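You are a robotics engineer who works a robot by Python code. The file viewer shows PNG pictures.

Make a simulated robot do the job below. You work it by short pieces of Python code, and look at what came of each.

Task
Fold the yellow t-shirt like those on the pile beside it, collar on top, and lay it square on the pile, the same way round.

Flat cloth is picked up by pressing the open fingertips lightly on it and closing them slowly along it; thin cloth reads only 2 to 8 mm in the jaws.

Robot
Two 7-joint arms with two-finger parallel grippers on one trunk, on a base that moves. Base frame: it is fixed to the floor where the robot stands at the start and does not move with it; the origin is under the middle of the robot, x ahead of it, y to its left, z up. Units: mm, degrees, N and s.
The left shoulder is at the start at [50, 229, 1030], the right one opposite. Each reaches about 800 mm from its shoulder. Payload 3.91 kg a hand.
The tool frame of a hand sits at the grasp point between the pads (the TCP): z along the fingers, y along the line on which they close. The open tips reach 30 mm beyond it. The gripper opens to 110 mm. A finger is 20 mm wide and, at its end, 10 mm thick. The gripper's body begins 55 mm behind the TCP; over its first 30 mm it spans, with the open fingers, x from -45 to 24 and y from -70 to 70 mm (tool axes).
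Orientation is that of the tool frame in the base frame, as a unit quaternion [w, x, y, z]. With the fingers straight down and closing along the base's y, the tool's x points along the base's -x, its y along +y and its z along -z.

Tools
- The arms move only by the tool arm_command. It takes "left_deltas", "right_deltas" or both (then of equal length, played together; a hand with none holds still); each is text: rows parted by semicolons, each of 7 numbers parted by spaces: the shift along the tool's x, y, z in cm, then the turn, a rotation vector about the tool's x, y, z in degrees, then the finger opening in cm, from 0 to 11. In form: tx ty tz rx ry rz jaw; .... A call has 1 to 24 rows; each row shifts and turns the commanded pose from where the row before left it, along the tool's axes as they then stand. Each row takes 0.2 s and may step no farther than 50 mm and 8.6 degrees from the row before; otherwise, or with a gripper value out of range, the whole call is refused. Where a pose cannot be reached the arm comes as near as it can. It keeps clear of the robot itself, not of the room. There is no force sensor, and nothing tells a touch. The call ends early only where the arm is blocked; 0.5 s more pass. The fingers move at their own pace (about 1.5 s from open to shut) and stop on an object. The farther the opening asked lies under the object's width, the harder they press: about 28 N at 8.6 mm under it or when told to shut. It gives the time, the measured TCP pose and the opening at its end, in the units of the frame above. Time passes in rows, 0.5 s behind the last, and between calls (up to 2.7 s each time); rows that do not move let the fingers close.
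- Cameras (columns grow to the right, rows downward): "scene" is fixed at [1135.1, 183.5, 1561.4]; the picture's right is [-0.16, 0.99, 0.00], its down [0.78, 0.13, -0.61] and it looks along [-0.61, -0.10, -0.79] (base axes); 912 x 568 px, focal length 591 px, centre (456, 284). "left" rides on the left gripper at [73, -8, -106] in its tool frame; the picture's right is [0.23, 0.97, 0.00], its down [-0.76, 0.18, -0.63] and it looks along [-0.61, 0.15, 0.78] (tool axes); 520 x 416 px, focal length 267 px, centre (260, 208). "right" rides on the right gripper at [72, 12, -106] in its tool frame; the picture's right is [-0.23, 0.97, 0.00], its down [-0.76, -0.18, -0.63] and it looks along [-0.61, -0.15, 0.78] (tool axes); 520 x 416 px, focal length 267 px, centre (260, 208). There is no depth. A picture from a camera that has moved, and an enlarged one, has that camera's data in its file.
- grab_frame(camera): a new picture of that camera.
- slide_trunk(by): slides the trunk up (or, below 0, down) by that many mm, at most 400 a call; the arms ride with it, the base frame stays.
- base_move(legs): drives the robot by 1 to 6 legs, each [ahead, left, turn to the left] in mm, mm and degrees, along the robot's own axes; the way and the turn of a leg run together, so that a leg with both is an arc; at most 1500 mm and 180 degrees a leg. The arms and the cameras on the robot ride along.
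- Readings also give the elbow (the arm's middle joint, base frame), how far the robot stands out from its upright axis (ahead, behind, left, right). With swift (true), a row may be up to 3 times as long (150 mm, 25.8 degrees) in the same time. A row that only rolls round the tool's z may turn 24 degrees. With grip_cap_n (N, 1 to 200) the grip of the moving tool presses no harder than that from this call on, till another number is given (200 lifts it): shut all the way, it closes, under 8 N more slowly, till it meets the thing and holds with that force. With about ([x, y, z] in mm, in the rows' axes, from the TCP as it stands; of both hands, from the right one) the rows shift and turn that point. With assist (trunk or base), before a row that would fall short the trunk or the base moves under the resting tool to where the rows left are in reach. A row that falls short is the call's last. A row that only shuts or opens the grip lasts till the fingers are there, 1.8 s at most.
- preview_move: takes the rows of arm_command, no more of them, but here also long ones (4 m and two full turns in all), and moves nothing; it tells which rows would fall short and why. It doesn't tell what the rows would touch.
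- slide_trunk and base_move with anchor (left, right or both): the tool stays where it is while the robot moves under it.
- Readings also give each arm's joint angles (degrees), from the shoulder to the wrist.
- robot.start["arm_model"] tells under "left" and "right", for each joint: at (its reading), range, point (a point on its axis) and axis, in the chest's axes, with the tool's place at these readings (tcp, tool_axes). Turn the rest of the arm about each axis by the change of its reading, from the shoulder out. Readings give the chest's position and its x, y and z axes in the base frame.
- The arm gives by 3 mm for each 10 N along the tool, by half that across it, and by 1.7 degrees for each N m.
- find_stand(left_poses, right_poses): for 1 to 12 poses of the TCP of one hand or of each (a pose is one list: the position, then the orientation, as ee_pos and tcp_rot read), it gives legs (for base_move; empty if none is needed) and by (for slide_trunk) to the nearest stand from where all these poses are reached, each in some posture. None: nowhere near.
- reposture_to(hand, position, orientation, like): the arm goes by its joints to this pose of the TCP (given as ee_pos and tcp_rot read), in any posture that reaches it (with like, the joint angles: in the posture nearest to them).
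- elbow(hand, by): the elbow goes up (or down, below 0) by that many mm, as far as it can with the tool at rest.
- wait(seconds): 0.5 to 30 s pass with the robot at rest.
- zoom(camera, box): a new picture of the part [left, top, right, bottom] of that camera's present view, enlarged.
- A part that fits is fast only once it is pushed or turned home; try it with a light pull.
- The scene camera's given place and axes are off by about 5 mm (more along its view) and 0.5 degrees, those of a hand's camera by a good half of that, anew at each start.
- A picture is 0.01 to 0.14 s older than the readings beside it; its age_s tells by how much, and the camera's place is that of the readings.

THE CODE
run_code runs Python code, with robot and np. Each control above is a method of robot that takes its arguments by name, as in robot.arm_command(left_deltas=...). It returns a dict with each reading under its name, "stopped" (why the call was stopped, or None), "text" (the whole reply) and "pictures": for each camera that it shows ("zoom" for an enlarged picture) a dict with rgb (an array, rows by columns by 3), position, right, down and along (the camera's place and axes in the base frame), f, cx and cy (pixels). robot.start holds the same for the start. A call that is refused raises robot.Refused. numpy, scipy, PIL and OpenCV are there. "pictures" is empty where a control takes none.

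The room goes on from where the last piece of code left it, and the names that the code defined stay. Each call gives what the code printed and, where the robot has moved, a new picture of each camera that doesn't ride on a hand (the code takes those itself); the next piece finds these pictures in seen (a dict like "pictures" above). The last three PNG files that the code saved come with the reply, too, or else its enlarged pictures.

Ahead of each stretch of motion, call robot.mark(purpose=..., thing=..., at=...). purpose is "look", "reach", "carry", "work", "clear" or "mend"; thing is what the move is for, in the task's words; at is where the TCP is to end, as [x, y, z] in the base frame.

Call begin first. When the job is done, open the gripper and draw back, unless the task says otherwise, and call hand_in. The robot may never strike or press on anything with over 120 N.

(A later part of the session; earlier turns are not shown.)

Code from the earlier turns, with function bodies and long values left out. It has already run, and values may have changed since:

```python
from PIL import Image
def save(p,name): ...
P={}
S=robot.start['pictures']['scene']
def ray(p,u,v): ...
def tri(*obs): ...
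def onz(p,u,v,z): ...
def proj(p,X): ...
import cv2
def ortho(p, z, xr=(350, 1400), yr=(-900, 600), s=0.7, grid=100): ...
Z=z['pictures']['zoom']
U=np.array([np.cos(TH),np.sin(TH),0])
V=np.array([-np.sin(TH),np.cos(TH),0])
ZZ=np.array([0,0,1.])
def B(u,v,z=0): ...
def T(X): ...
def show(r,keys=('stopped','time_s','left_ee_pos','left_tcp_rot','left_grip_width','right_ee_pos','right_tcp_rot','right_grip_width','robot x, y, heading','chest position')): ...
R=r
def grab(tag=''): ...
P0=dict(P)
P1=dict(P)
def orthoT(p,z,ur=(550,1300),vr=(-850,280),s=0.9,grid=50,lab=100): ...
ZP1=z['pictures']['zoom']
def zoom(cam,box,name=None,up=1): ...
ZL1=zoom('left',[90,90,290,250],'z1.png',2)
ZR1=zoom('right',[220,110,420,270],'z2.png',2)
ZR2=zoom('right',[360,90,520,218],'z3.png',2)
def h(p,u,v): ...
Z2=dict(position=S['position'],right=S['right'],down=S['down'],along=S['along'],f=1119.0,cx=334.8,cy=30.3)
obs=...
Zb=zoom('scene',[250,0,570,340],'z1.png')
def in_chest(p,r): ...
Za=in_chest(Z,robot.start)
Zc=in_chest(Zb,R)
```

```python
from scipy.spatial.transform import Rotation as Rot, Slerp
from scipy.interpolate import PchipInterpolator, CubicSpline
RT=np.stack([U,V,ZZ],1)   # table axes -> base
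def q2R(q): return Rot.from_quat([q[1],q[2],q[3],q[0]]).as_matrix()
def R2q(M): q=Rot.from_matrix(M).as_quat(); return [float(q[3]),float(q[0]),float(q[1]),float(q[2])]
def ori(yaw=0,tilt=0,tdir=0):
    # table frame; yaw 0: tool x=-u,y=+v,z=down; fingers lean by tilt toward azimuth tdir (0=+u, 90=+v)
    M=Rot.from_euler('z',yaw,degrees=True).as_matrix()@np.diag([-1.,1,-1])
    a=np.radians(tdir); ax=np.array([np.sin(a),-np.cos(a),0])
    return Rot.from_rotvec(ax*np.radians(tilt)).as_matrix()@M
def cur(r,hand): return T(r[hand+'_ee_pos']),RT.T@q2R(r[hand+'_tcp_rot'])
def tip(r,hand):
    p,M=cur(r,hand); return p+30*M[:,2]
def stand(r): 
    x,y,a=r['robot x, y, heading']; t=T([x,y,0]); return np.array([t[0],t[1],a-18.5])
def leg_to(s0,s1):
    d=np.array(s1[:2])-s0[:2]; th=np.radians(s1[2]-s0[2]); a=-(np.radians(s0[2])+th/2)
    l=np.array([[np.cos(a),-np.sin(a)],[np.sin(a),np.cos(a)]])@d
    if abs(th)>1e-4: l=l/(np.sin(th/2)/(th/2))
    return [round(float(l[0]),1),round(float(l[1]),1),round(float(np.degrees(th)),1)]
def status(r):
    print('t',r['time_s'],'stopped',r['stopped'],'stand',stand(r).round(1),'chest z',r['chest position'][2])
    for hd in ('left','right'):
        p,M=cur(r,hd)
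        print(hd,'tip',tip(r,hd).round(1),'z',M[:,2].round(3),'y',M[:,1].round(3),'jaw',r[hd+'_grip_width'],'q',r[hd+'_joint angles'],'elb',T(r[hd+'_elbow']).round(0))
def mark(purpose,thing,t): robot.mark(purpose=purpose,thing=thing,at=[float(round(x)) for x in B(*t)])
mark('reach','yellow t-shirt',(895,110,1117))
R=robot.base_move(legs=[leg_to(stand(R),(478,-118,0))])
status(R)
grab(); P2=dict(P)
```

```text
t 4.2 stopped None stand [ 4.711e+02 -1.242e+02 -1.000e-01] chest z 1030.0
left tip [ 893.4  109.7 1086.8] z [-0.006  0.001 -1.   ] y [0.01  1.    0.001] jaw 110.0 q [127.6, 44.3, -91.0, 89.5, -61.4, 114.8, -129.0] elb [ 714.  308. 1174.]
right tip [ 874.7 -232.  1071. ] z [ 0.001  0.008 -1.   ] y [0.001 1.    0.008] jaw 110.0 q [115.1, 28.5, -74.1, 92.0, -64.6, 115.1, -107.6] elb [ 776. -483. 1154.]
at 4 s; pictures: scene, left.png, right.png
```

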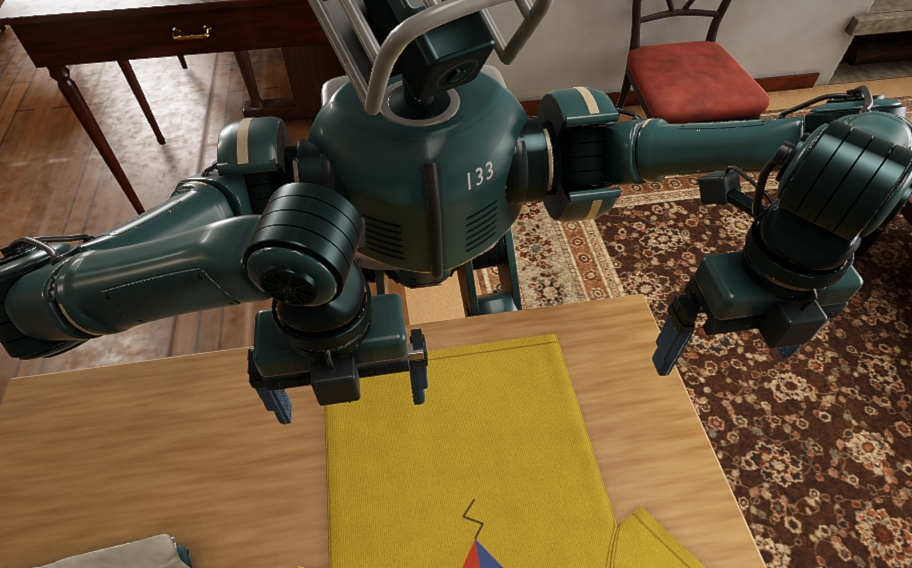

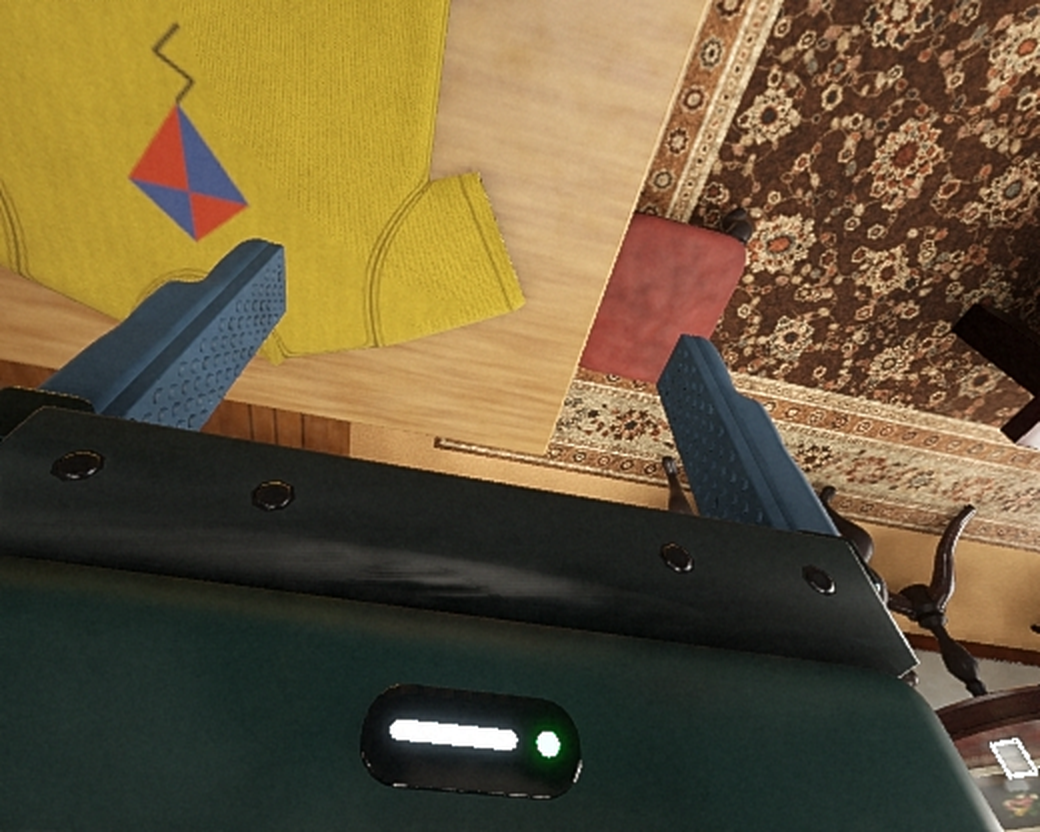

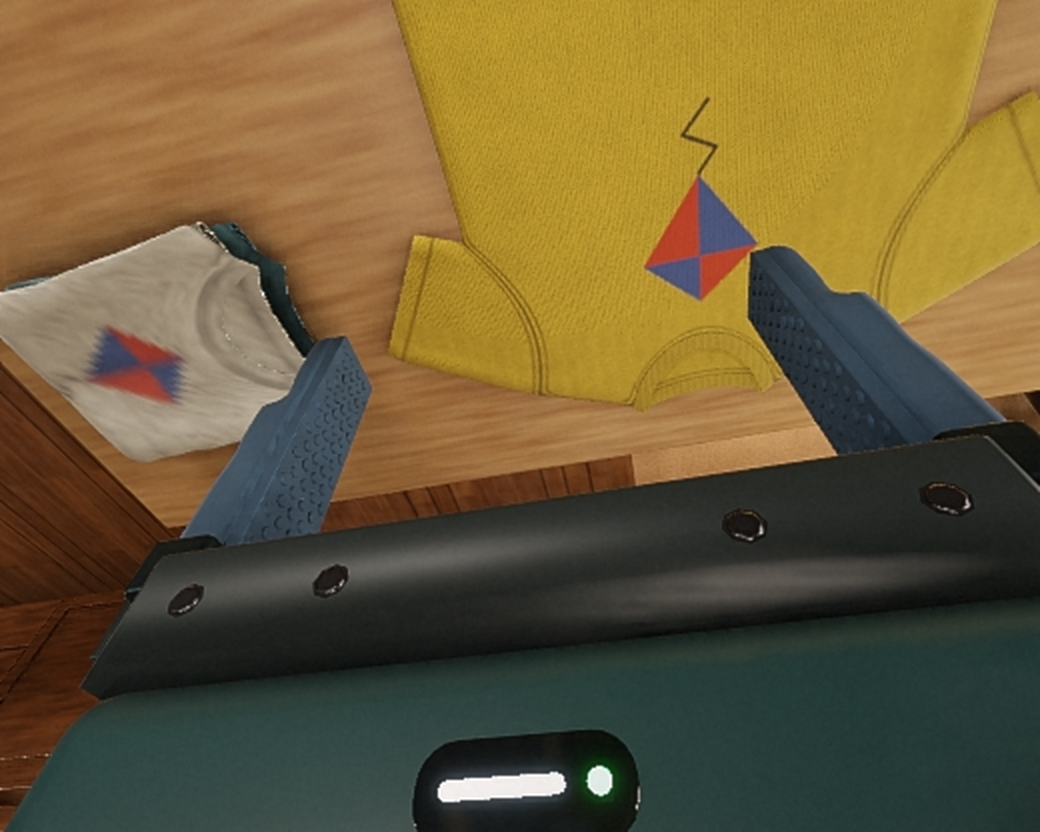

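```python
ZP2=zoom('right',[0,100,180,244],'z1.png',2)
ZR3=zoom('right',[190,40,410,216],'z2.png',2)
ZL3=zoom('left',[50,5,270,181],'z3.png',2)
```

```text
at 4 s; pictures: z1.png, z2.png, z3.png
```

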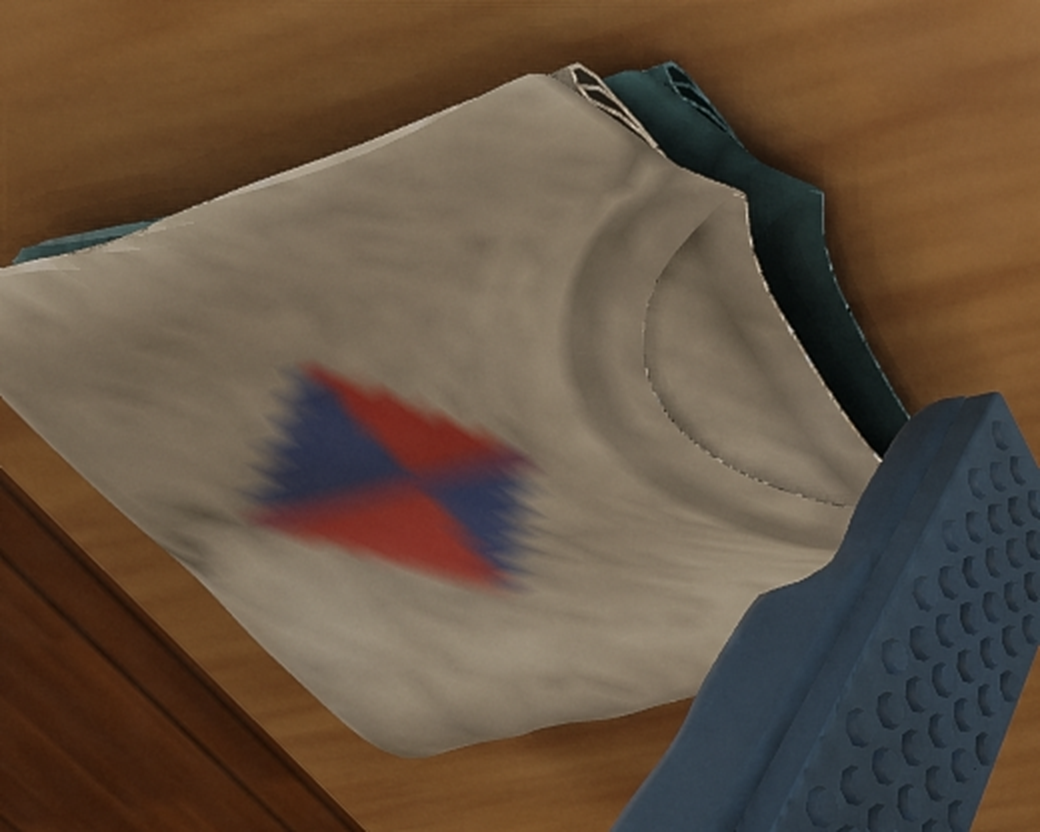

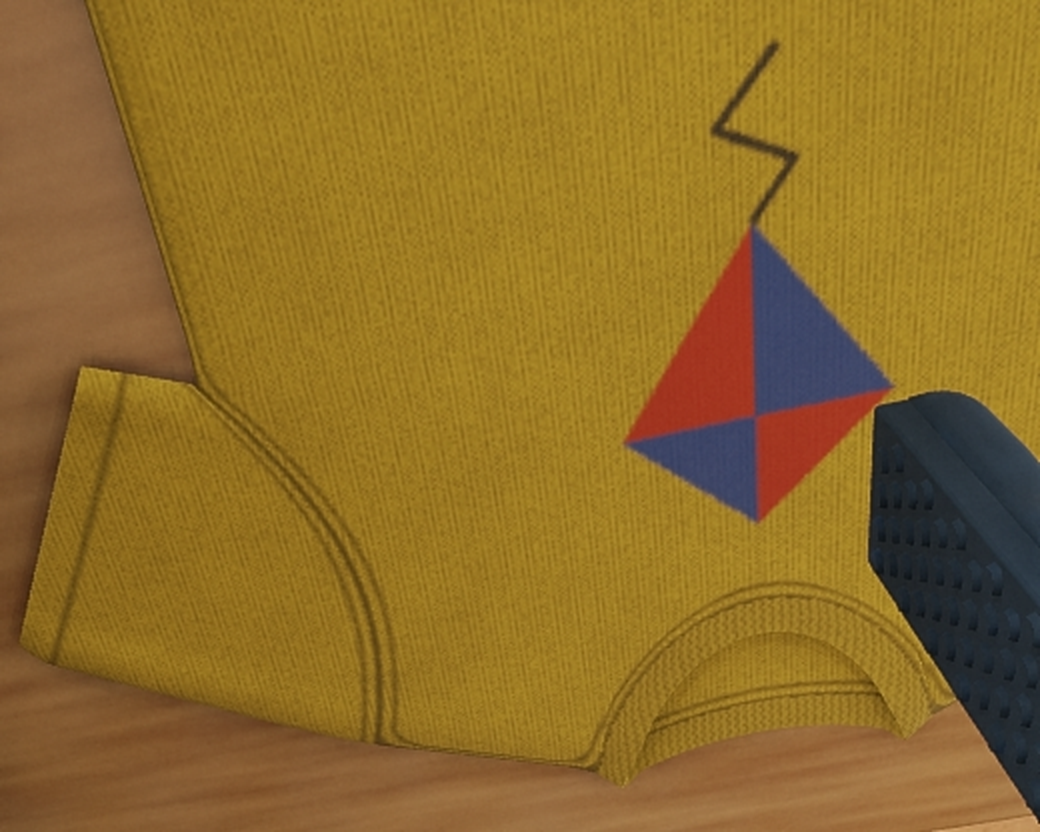

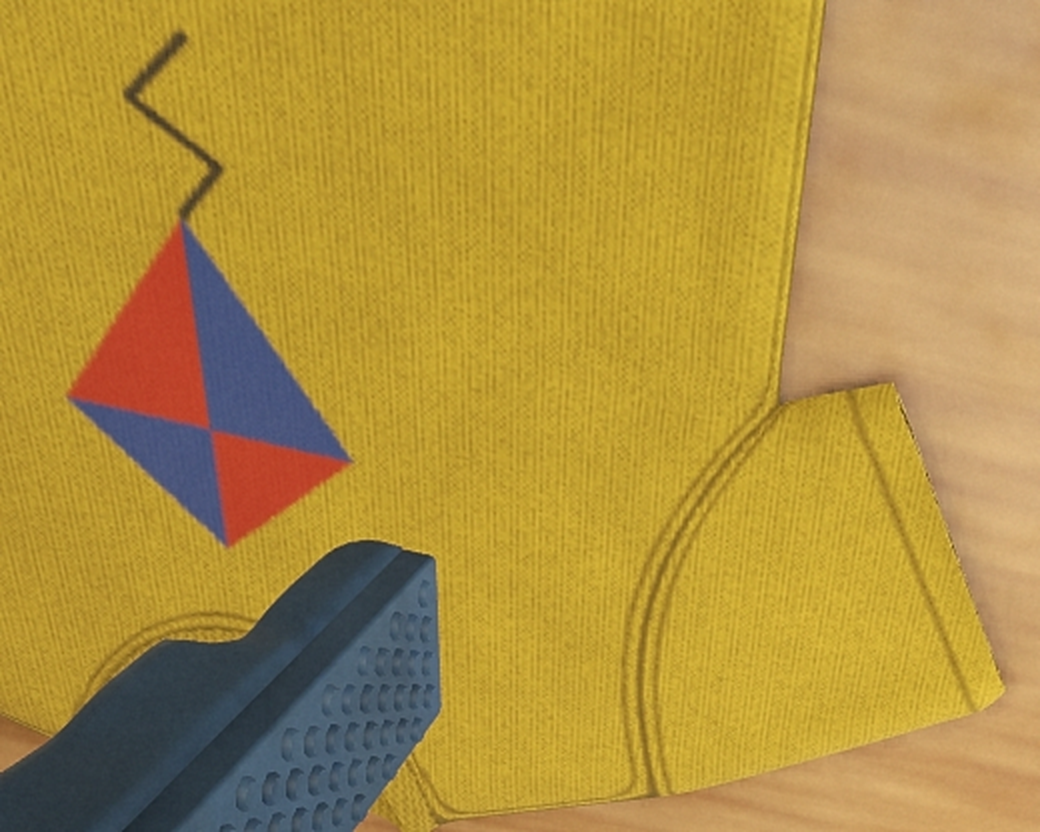

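```python
Image.fromarray(orthoT(P2['right'],790)).save('or.png')
Image.fromarray(orthoT(ZP2,812,ur=(840,1160),vr=(-760,-400),s=2.5,grid=20,lab=40)).save('op.png')
```

```text
at 4 s; pictures: or.png, op.png
```

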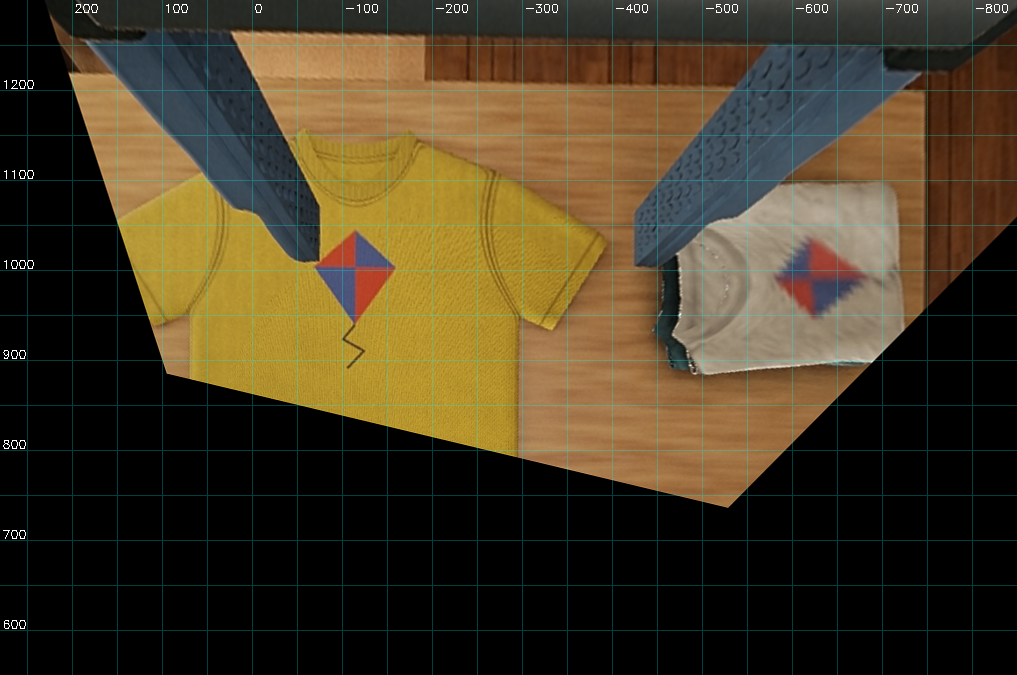

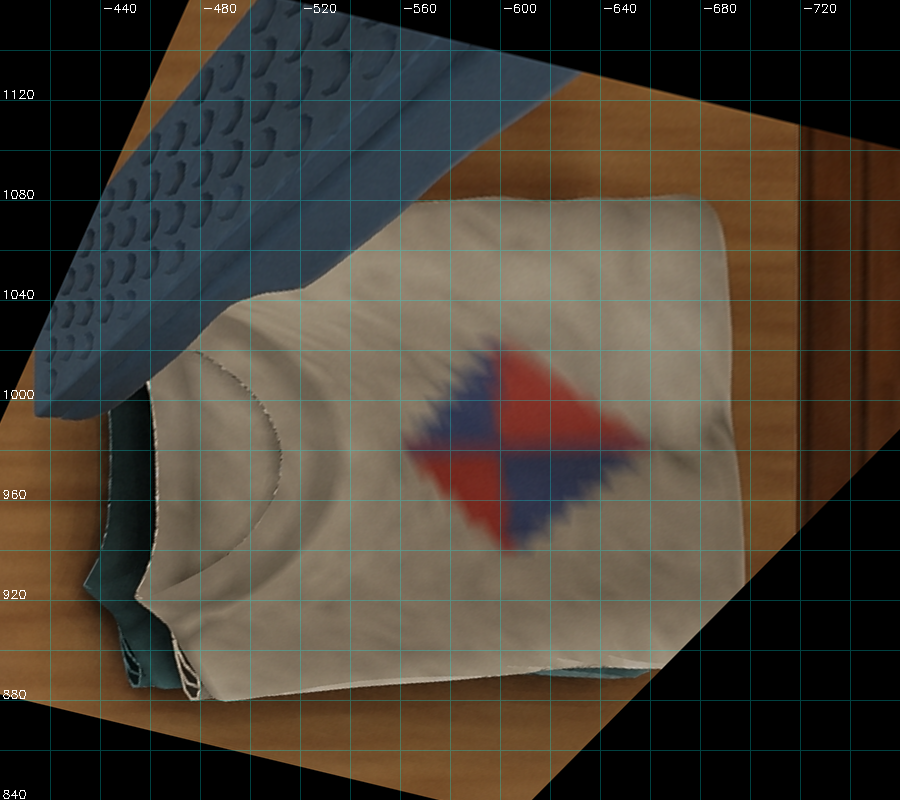

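```python
from scipy.optimize import least_squares
# which camera took which picture
def tag(p,c): p['cam']=c; return p
for p in (ZL1,ZL3,P0['left'],P1['left'],P2['left']): tag(p,'left')
for p in (ZR1,ZR2,ZR3,ZP1,ZP2,P0['right'],P1['right'],P2['right']): tag(p,'right')
for p in (S,Z2): tag(p,'scene')
OBS={
'tail0':[h(ZL1,165,95),h(ZL3,184,35),h(ZR3,777,42),(Z2,369.5,438)],
'tail1':[h(ZL1,110,140),h(ZR1,747,162),(Z2,348,470),h(ZL3,127,96),h(ZR3,715,130),h(ZR2,24,333)],
'tail2':[h(ZL3,220,169),h(ZR3,796,157),(Z2,386,485)],
'kitebot':[h(ZR1,779,237),(Z2,372,513),h(ZL3,182,218),h(ZR3,752,225)],
'kitec':[h(ZR1,774,392),h(ZL3,211,430),h(ZR3,756,415)],
'kitetop':[h(ZR1,772,479),h(ZL3,228,548),h(ZR3,759,523)],
'kiteL':[h(ZL1,299,421),h(ZL3,353,462),h(ZR3,894,386)],
'kiteR':[h(ZR1,647,413),h(ZL3,67,398),h(ZR3,624,443)],
'pitL':[h(ZL1,696,372),h(ZR2,806,317),(Z2,641,486),h(ZL3,779,404)],
'slvL':[h(ZL1,803,358),h(ZR2,988,233),(Z2,685,452),h(ZL3,894,383)],
'slvR':[h(ZR1,138,350),(Z2,36,564),h(ZR3,81,367)],
'pitR':[h(ZR1,246,362),h(ZR3,197,384)],
'tipR':[h(ZR1,54,576),h(ZR3,20,643)],
'tipL':[h(ZL1,905,602),h(ZL3,1005,692)],
'shR':[h(ZR1,393,662),h(ZR3,378,743)],
'shL':[h(ZL1,572,687),h(ZL3,656,796)],
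'hemL':[(Z2,524.5,125),h(P0['left'],498,342),h(P0['right'],1033,275)],
'hemR':[(Z2,85,186),h(P0['right'],632,440)],
'tabL':[(Z2,690,51),h(P0['left'],675,268)],
}
# fingertip corners in the hand pictures, for a check
for c in ('left','right'):
    p=P0[c]; M=q2R(robot.start[c+'_tcp_rot']); o=np.array(robot.start[c+'_ee_pos'])
    print(c,[(proj(p,o+M@np.array([x,y,30]))*2).round(0).tolist() for y in (-55,55) for x in (10,-10)])
def corr(p,cal):
    w,t=cal[p['cam']][:3],cal[p['cam']][3:]
    A=np.stack([p['right'],p['down'],p['along']],1); A2=A@Rot.from_rotvec(np.radians(w)).as_matrix()
    q=dict(p); q['right'],q['down'],q['along']=A2.T; q['position']=np.array(p['position'])+A@t
    return q
def bundle(OBS,flat):
    names=list(OBS); cams=['scene','left','right']
    x0=np.concatenate([np.zeros(18),[790.]]+[tri(*OBS[n])[0] for n in names])
    def res(x):
        cal={c:x[6*i:6*i+6] for i,c in enumerate(cams)}; out=[]
        out+=list(cal['scene']/[.5,.5,.5,5,5,8])+list(cal['left']/[.35,.35,.35,3.5,3.5,4])+list(cal['right']/[.35,.35,.35,3.5,3.5,4])
        for i,n in enumerate(names):
            X=x[19+3*i:22+3*i]
            for p,u,v in OBS[n]:
                q=corr(p,cal); d=np.linalg.norm(X-q['position'])
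                out+=list((proj(q,X)-[u,v])/max(.7,p['f']*0.8/d))
            if n in flat: out.append((X[2]-x[18])/flat[n])
        return np.array(out)
    s=least_squares(res,x0,loss='soft_l1'); x=s.x
    cov=np.linalg.inv(s.jac.T@s.jac)
    cal={c:x[6*i:6*i+6] for i,c in enumerate(cams)}
    print('cost',s.cost,'zflat',x[18],'+-',np.sqrt(cov[18,18]));print({c:v.round(2) for c,v in cal.items()})
    pts={n:T(x[19+3*i:22+3*i]) for i,n in enumerate(names)}
    for n in names: print(n,pts[n].round(1))
    return cal,pts
flat={n:(1.0 if n[:4] in('tail','kite') else 3) for n in OBS}
CAL,PTS=bundle(OBS,flat)
```

```text
left [[281.0, 239.0], [284.0, 308.0], [680.0, 328.0], [653.0, 384.0]]
right [[345.0, 325.0], [373.0, 381.0], [739.0, 239.0], [738.0, 307.0]]
cost 14.857762319309249 zflat 780.605511841287 +- 4.5987784781200505
{'scene': array([-0.21,  0.5 , -0.09,  4.11, -3.  , -0.69]), 'left': array([-0.03,  0.28, -0.1 , -0.03,  2.56, -3.66]), 'right': array([-0.04, -0.29, -0.52, -1.16, -3.86,  8.05])}
tail0 [ 891.5 -111.4  780.9]
tail1 [ 910.4 -129.7  780.9]
tail2 [ 923.6 -106.1  780.5]
kitebot [ 940.  -119.2  780.8]
kitec [1003.4 -119.5  780.7]
kitetop [1044.6 -119.5  780.7]
kiteL [1003.5  -74.2  780.7]
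kiteR [1003.3 -164.3  780.4]
pitL [951.8  64.4 780.2]
slvL [936.3 100.3 782.5]
slvR [ 935.4 -339.   779.5]
pitR [ 949.4 -302.9  779.5]
tipR [1032.2 -400.3  779.3]
tipL [1036.5  162.2  780.4]
shR [1110.9 -274.2  780. ]
shL [1113.6   35.   779.8]
hemL [660.   62.  781.2]
hemR [ 658.6 -299.3  778.1]
tabL [604.2 228.2 775.8]
at 4 s; pictures: none, as the robot has not moved
```

```python
def spline_path(wps,n,ease=True,knots=None):
    # wps: list of (tip, M, jaw); returns n poses after the first
    Pp=np.array([w[0] for w in wps],float); Rs=Rot.from_matrix([w[1] for w in wps]); J=np.array([w[2] for w in wps],float)
    if knots is None:
        d=np.linalg.norm(np.diff(Pp,axis=0),axis=1)+1e-3; a=np.degrees((Rs[:-1].inv()*Rs[1:]).magnitude())
        knots=np.concatenate([[0],np.cumsum(np.maximum(d,a*2))])
    knots=np.array(knots,float)/knots[-1]
    t=np.arange(1,n+1)/n
    if ease:
        tt=np.linspace(0,1,1001); e=min(.3,2.5/n); vel=np.minimum(1,np.minimum(tt,1-tt)/e+.1); cs=np.concatenate([[0],np.cumsum((vel[1:]+vel[:-1]))]); t=np.interp(t,tt,cs/cs[-1])
    t=np.clip(t,0,1)
    pp=PchipInterpolator(knots,Pp)(t); rr=Slerp(knots,Rs)(t).as_matrix(); jj=np.interp(t,knots,J)
    return list(zip(pp,rr,jj))
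def rows(start,poses):
    p,M=start; p=p-30*M[:,2]; out=[]; mx=[0,0]
    for tp,N,j in poses:
        q=tp-30*N[:,2]; d=M.T@(q-p); w=np.degrees(Rot.from_matrix(M.T@N).as_rotvec())
        mx=[max(mx[0],np.linalg.norm(d)),max(mx[1],np.linalg.norm(w))]
        out.append(' '.join('%.3f'%x for x in (*(d/10),*w,j/10))); p,M=q,N
    return '; '.join(out),np.round(mx,1)
CMD={}
def sync(r,hands=('left','right')):
    for hd in hands: CMD[hd]=(tip(r,hd),cur(r,hd)[1])
JAW={'left':110.,'right':110.}
def now(hd): return (CMD[hd][0].copy(),CMD[hd][1].copy(),JAW[hd])
def go(left=None,right=None,preview=False,quiet=False,**kw):
    global R
    a={}
    for hd,ps in (('left',left),('right',right)):
        if ps is not None:
            a[hd+'_deltas'],mx=rows(CMD[hd],ps)
            if not quiet: print(hd,len(ps),'rows, max step',mx)
    if preview:
        r=robot.preview_move(**a); print(r['text']); return r
    R=robot.arm_command(**a,**kw)
    for hd,ps in (('left',left),('right',right)):
        if ps is not None: CMD[hd]=(np.array(ps[-1][0],float),ps[-1][1]); JAW[hd]=ps[-1][2]
    if not quiet: status(R)
    for hd in CMD: print('  err',hd,(tip(R,hd)-CMD[hd][0]).round(1),np.degrees(Rot.from_matrix(cur(R,hd)[1]@CMD[hd][1].T).as_rotvec()).round(1))
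    return R
sync(R)
A=np.array
VC=-119.5
gl=A([1076,VC+172,0.]); gr=A([1074,VC-172,0.])
pl=spline_path([now('left'),(gl+[-25,5,900],ori(75),55),(gl+[0,0,835],ori(90),46)],15)
pr=spline_path([now('right'),(gr+[-25,5,900],ori(-75),55),(gr+[0,0,835],ori(-90),46)],15)
r=go(pl,pr,preview=True)
print(r.keys())
```

```text
left 15 rows, max step [25.7  7.5]
right 15 rows, max step [26.4  7.4]
every row is in reach
dict_keys(['stopped', 'text', 'every row is in reach', 'pictures'])
at 4 s; pictures: scene
```

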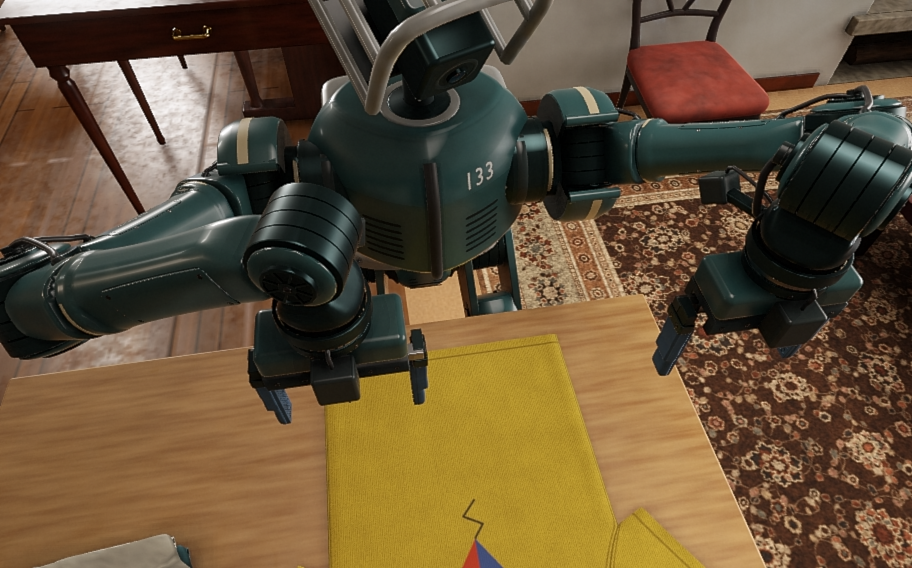

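```python
gl=A([1086,VC+172,0.]); gr=A([1084,VC-172,0.])
def both(lst):
    L=[(A([u,VC+w,z]),ori(90,t,0),j) for u,w,z,t,j in lst]; Rr=[(A([u,VC-w,z]),ori(-90,t,0),j) for u,w,z,t,j in lst]
    return L,Rr
L,Rr=both([(1085,172,835,0,46),(1085,172,778,0,46),(1085,172,900,10,0),(1100,172,1050,30,0),(1130,172,1170,50,0),(1165,172,1225,58,0),(1100,172,1160,55,0),(1000,172,1060,45,0),(900,172,970,35,0),(800,172,890,25,0)])
r=go(L,Rr,preview=True)
```

```text
left 10 rows, max step [321.4  90.6]
right 10 rows, max step [321.6  89.9]
left hand would fall short: row 10 (row 10: joint 4 at its end (1 is at the shoulder); short by 42.0 mm and 3.0 degrees; the last pose is in reach with the trunk moved by -100.0 mm; with assist the robot looks for a place from which the rows are in reach)
right hand would fall short: row 10 (row 10: joint 4 at its end (1 is at the shoulder); short by 38.0 mm and 3.0 degrees; the last pose is in reach with the trunk moved by -100.0 mm; with assist the robot looks for a place from which the rows are in reach)
at 4 s; pictures: scene
```

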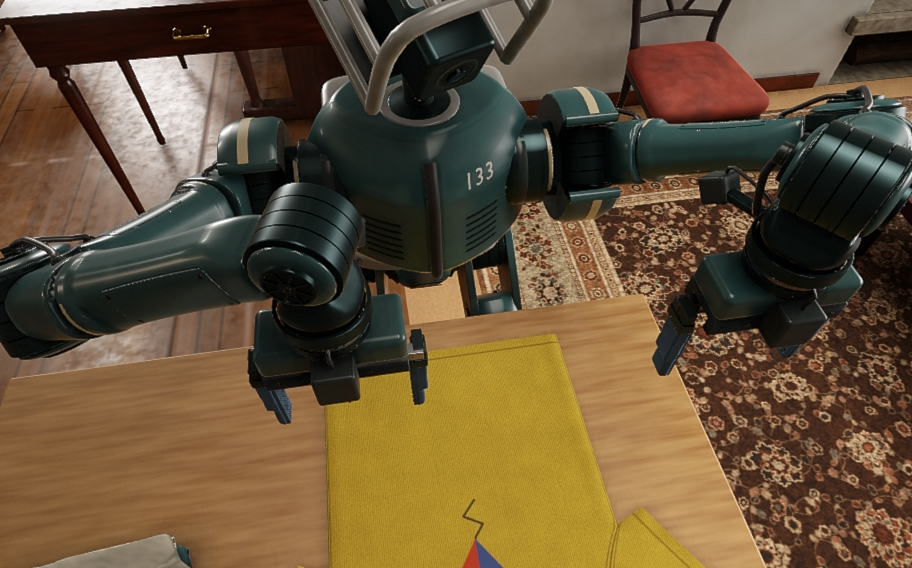

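```python
pl=spline_path([now('left'),(gl+[-25,5,900],ori(75),55),(gl+[0,0,830],ori(90),46)],15)
pr=spline_path([now('right'),(gr+[-25,5,900],ori(-75),55),(gr+[0,0,830],ori(-90),46)],15)
mark('reach','yellow t-shirt shoulders',gl+[0,0,810])
go(pl,pr)
grab(); P3=dict(P); R3=R
```

```text
left 15 rows, max step [27.   7.5]
right 15 rows, max step [27.9  7.4]
t 7.8 stopped None stand [ 4.717e+02 -1.241e+02 -1.000e-01] chest z 1029.9
left tip [1086.6   53.1  829.9] z [ 0.006  0.002 -1.   ] y [-1.     0.004 -0.006] jaw 45.5 q [104.6, 17.8, -119.4, 53.5, -63.9, 79.2, -60.4] elb [ 820.  184. 1096.]
right tip [1085.  -292.3  830.4] z [-0.002 -0.001 -1.   ] y [ 1.     0.001 -0.002] jaw 45.5 q [100.3, 18.3, -109.1, 52.5, -72.4, 83.8, -58.7] elb [ 821. -432. 1077.]
  err left [ 0.6  0.6 -0.1] [ 0.1 -0.3 -0.2]
  err right [ 1.  -0.8  0.4] [-0.1  0.1  0.1]
at 8 s; pictures: scene, left.png, right.png
```

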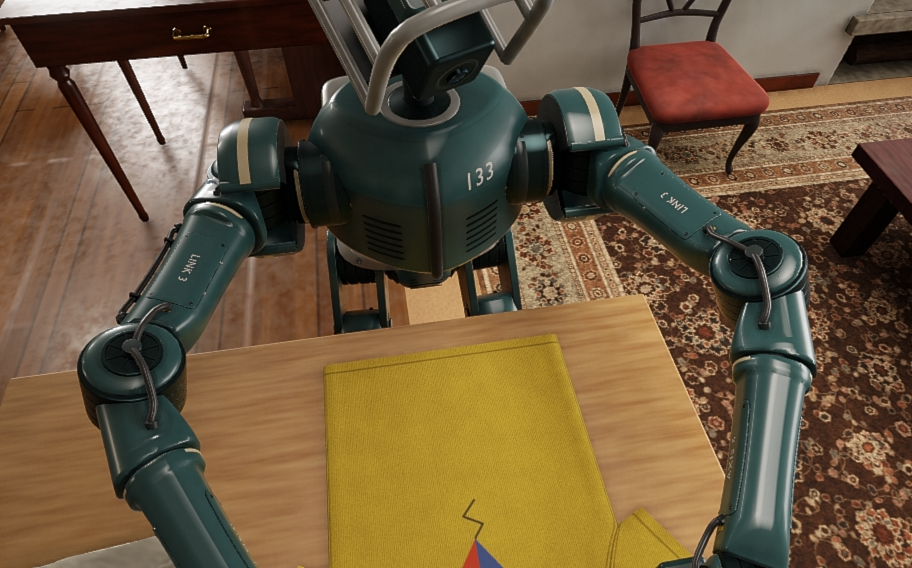

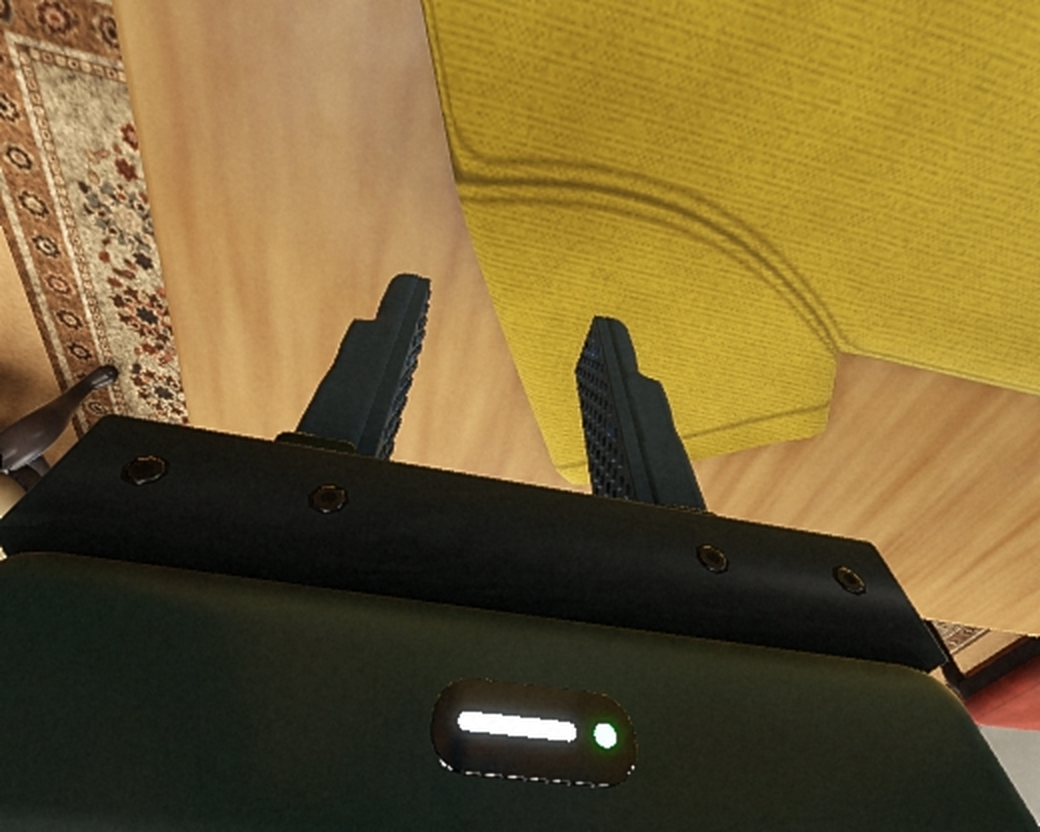

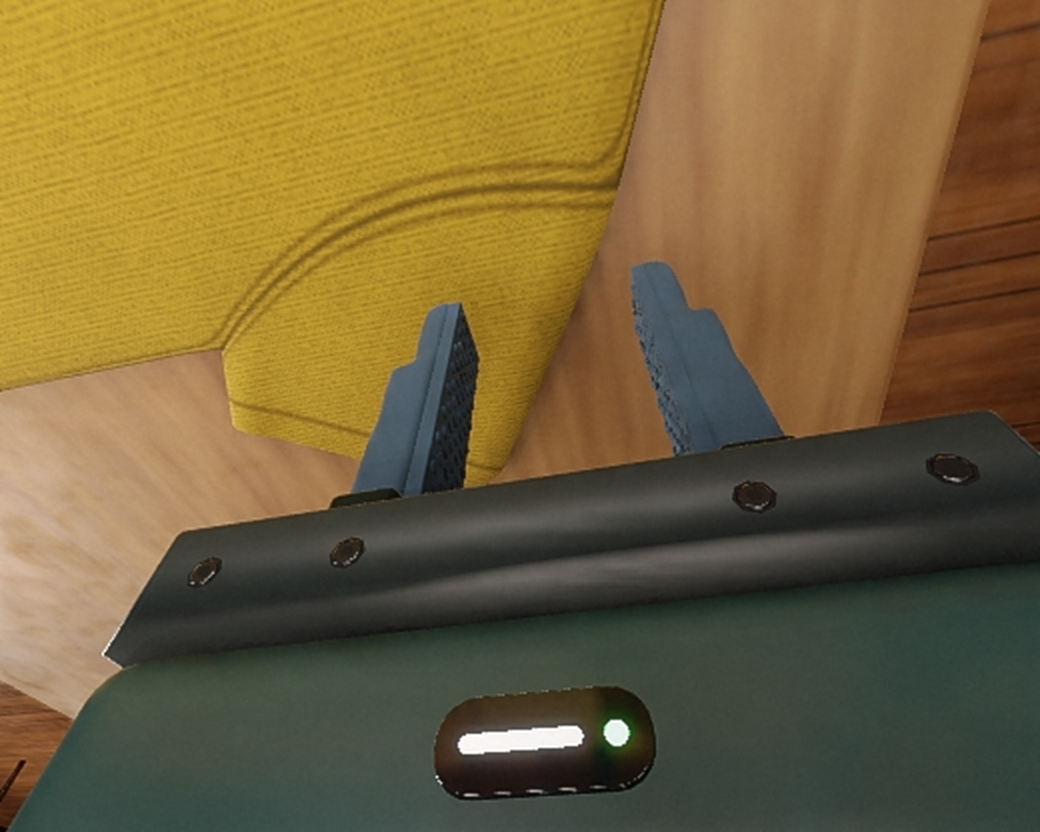

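```python
tag(P3['left'],'left');tag(P3['right'],'right')
OBS['pitL'].append(h(P3['left'],838,350));OBS['slvL'].append(h(P3['left'],826,434));OBS['shL'].append(h(P3['left'],457,181))
OBS['pitR'].append(h(P3['right'],221,348));OBS['slvR'].append(h(P3['right'],234,427));OBS['shR'].append(h(P3['right'],617,187))
CAL,PTS=bundle(OBS,flat)
for n,c,a,b in [('shL','left',h(ZL3,656,796),(457,181)),('pitL','left',h(ZL3,779,404),(838,350)),('slvL','left',h(ZL3,894,383),(826,434)),('shR','right',h(ZR3,378,743),(617,187)),('pitR','right',h(ZR3,197,384),(221,348)),('slvR','right',h(ZR3,81,367),(234,427))]:
    x,e=tri(a,h(P3[c],*b)); print(n,T(x).round(1),e)
def overlay(p,hd,r,z,name,center=None,half=120,s=3.5,jaw=None,extra=()):
    t=tip(r,hd) if center is None else A(center); M=cur(r,hd)[1]; j=r[hd+'_grip_width'] if jaw is None else jaw
    ur=(int(t[0]-half),int(t[0]+half)); vr=(int(t[1]-half),int(t[1]+half))
    im=orthoT(p,z,ur,vr,s,grid=20,lab=40)
    for sg in (-1,1):
        q=[t+M[:,0]*a+M[:,1]*sg*(j/2+b) for a,b in ((-10,0),(10,0),(10,10),(-10,10))]
        cv2.polylines(im,[np.int32([[(vr[1]-x[1])*s,(ur[1]-x[0])*s] for x in q])],True,(255,0,0),1)
    if name: Image.fromarray(im).save(name)
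    return im
a=overlay(corr(P3['left'],CAL),'left',R,782,None,half=90);b=overlay(corr(P3['right'],CAL),'right',R,782,None,half=90)
Image.fromarray(np.hstack([a,b])).save('o.png')
```

```text
cost 21.343059233008148 zflat 783.9633131795136 +- 4.170592760627314
{'scene': array([ 0.03,  0.43, -0.03,  2.44, -3.23, -1.56]), 'left': array([-0.11,  0.18, -0.2 , -1.45,  0.59, -7.  ]), 'right': array([-0.14, -0.32, -0.56, -3.5 , -4.33,  4.74])}
tail0 [ 888.9 -113.9  784.2]
tail1 [ 907.7 -132.1  784.3]
tail2 [ 920.9 -108.6  784. ]
kitebot [ 937.3 -121.6  784.2]
kitec [1000.6 -122.   784.1]
kitetop [1041.8 -122.   784.2]
kiteL [1000.6  -76.8  784.1]
kiteR [1000.6 -166.7  783.8]
pitL [949.   61.4 783. ]
slvL [933.1  97.1 786.3]
slvR [ 932.5 -340.8  783.8]
pitR [ 947.6 -304.9  781.1]
tipR [1029.8 -402.4  782.6]
tipL [1033.4  159.   783.4]
shR [1109.9 -276.8  781.8]
shL [1109.9   32.2  783.7]
hemL [656.5  60.  783.9]
hemR [ 655.4 -301.6  781.3]
tabL [600.5 226.1 778.1]
shL [1107.9   33.8  784.5] [0.3, 0.3]
pitL [950.7  63.  780.3] [0.2, 0.2]
slvL [934.8  99.2 785.6] [0.3, 0.3]
shR [1114.2 -274.7  786. ] [4.4, 4.4]
pitR [ 950.8 -302.2  783.3] [3.4, 3.4]
slvR [ 935.5 -338.3  786.7] [4.0, 4.0]
at 8 s; pictures: o.png
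```

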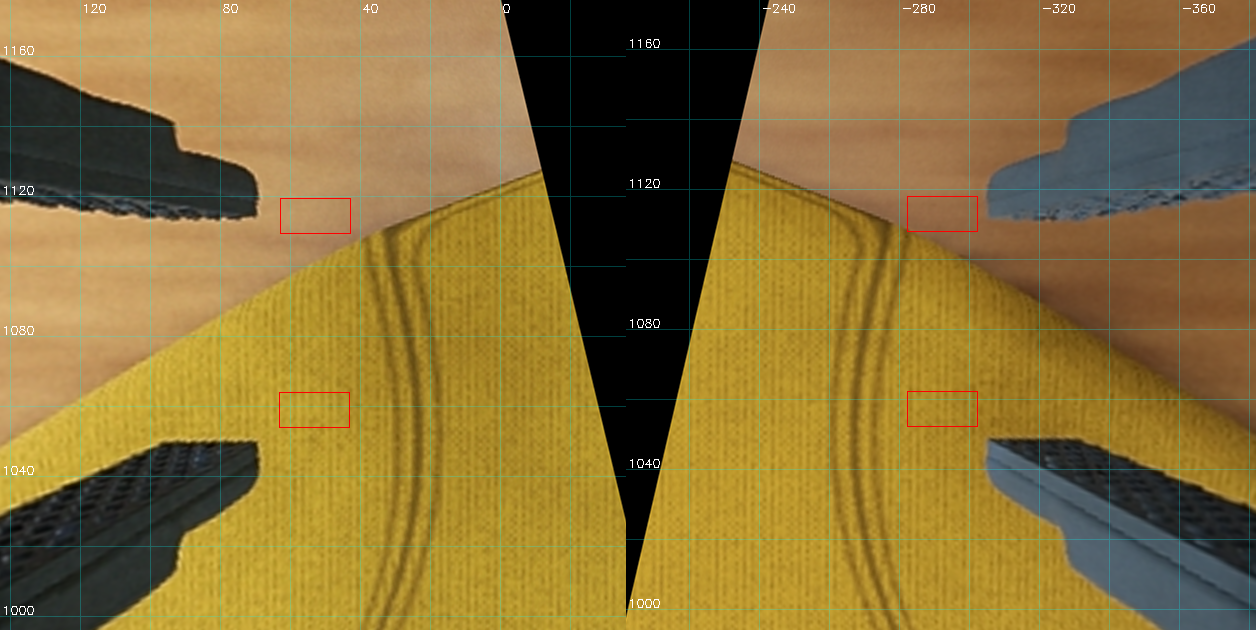

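```python
gl=A([1085,51,0.]); gr=A([1085,-294,0.])
def to(hd,t,M=None,j=None,n=3,ease=True):
    c=now(hd); return spline_path([c,(A(t,float),c[1] if M is None else M,c[2] if j is None else j)],n,ease)
go(to('left',gl+[0,0,781],n=5),to('right',gr+[0,0,781],n=5))
grab()
```

```text
left 5 rows, max step [13.  0.]
right 5 rows, max step [13.  0.]
t 9.0 stopped None stand [ 4.717e+02 -1.240e+02 -1.000e-01] chest z 1030.4
left tip [1086.3   52.   781.9] z [ 0.006 -0.001 -1.   ] y [-1.     0.005 -0.006] jaw 45.5 q [99.9, 17.5, -120.1, 53.3, -65.7, 74.6, -60.0] elb [ 825.  183. 1072.]
right tip [1085.6 -294.1  785.3] z [-0.001  0.002 -1.   ] y [ 1.     0.001 -0.001] jaw 45.5 q [96.7, 18.0, -111.9, 52.0, -72.3, 78.7, -59.2] elb [ 823. -430. 1058.]
  err left [1.3 1.  0.9] [-0.1 -0.3 -0.3]
  err right [ 0.6 -0.1  4.3] [0.1 0.1 0.1]
at 9 s; pictures: scene, left.png, right.png
```

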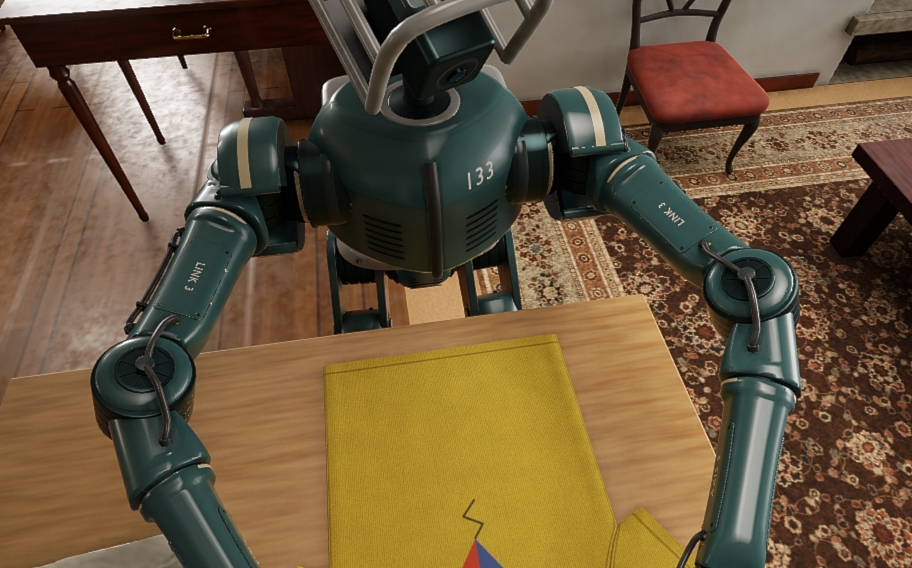

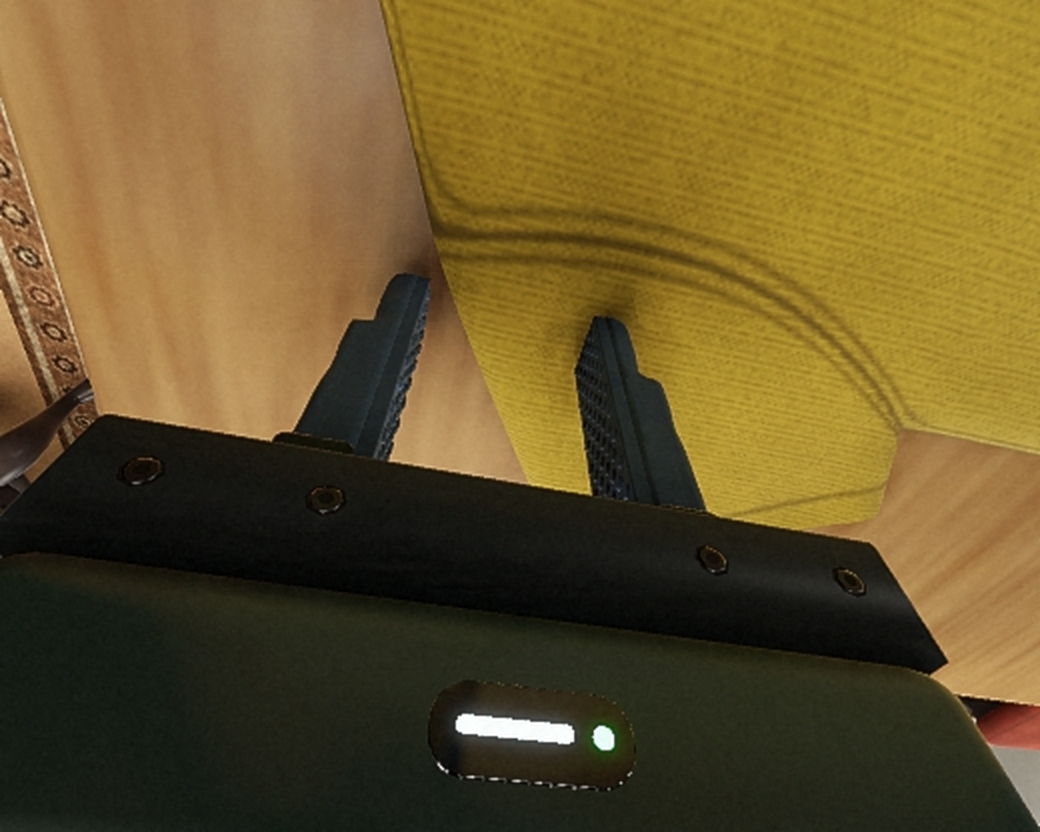

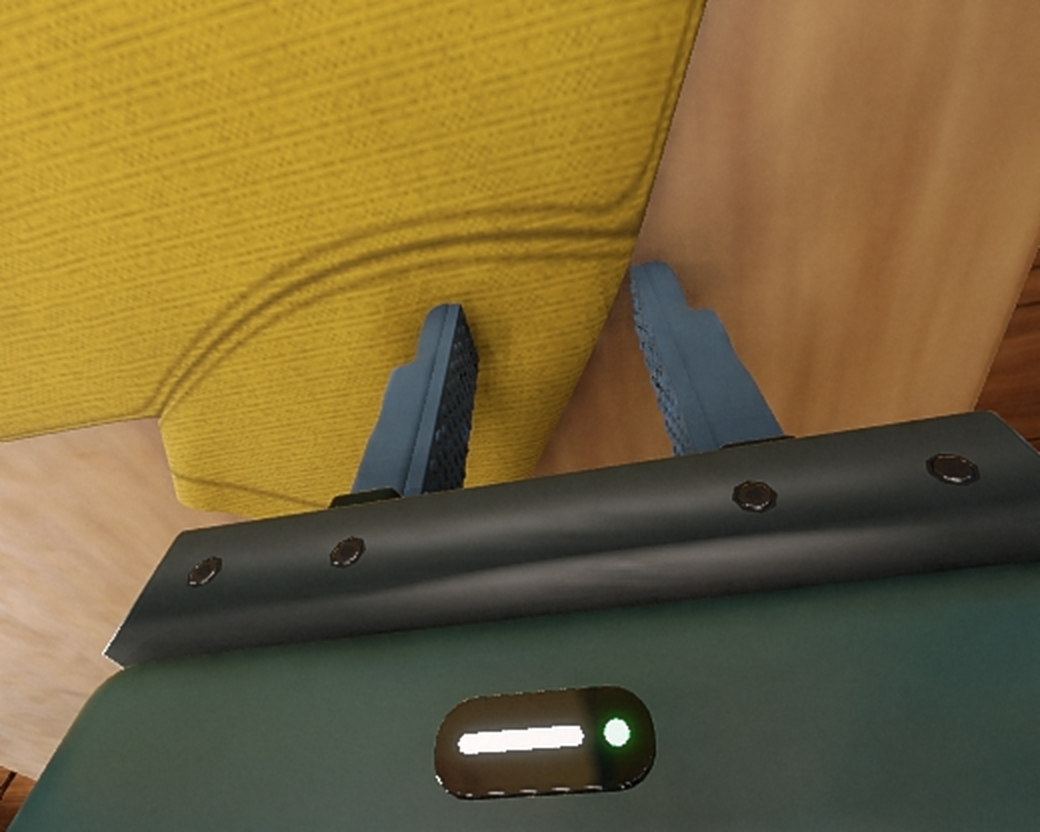

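```python
go(to('left',gl+[0,0,779],n=1),to('right',gr+[0,0,782.3],n=1))
```

```text
left 1 rows, max step [2. 0.]
right 1 rows, max step [1.3 0. ]
t 9.5 stopped None stand [ 4.717e+02 -1.240e+02 -1.000e-01] chest z 1030.3
left tip [1086.    51.9  781.3] z [ 0.006  0.002 -1.   ] y [-1.     0.005 -0.006] jaw 45.5 q [99.9, 17.4, -120.1, 53.4, -65.7, 74.5, -59.9] elb [ 825.  183. 1072.]
right tip [1085.5 -294.1  785.3] z [-0.004  0.002 -1.   ] y [ 1.     0.001 -0.004] jaw 45.5 q [96.7, 17.9, -111.9, 52.0, -72.3, 78.8, -59.2] elb [ 823. -430. 1058.]
  err left [1.  0.9 2.3] [ 0.1 -0.3 -0.3]
  err right [ 0.5 -0.1  3. ] [0.1 0.2 0.1]
at 10 s; pictures: scene
```

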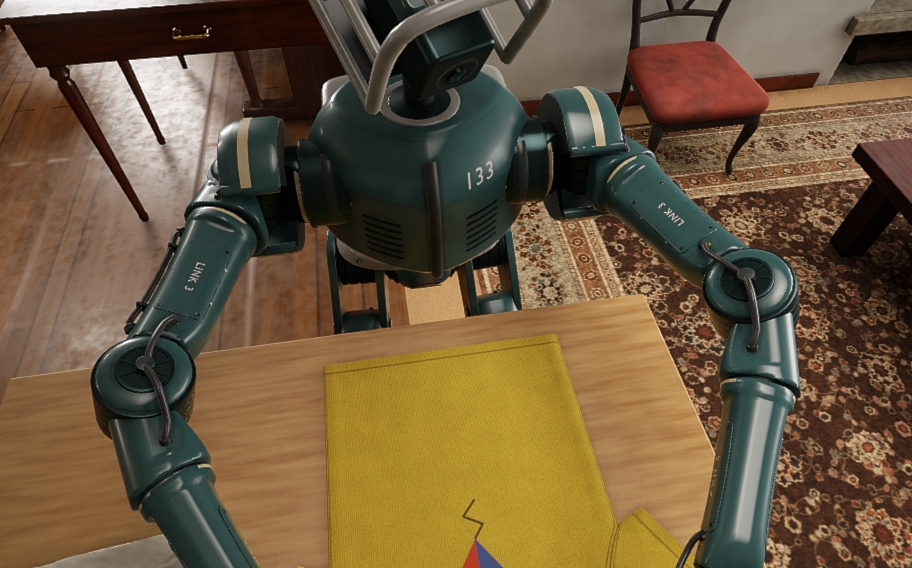

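```python
def shut(hd,js): c=now(hd); return [(c[0],c[1],j) for j in js]
js=[40,34,28,22,16,10,5,0]
go(shut('left',js),shut('right',js))
grab()
```

```text
left 8 rows, max step [0 0]
right 8 rows, max step [0 0]
t 13.2 stopped None stand [ 4.717e+02 -1.240e+02 -1.000e-01] chest z 1030.3
left tip [1086.    51.3  781.2] z [ 0.006 -0.005 -1.   ] y [-1.     0.002 -0.006] jaw 3.1 q [99.8, 17.6, -119.9, 53.4, -65.6, 74.4, -59.9] elb [ 825.  183. 1072.]
right tip [1085.1 -294.   785.2] z [ 0.001  0.006 -1.   ] y [1.    0.001 0.001] jaw 3.4 q [96.8, 18.3, -111.8, 52.7, -72.5, 78.4, -58.8] elb [ 823. -431. 1058.]
  err left [1.  0.3 2.2] [-0.3 -0.4 -0.1]
  err right [ 0.1 -0.   2.9] [ 0.3 -0.1  0.1]
at 13 s; pictures: scene, left.png, right.png
```

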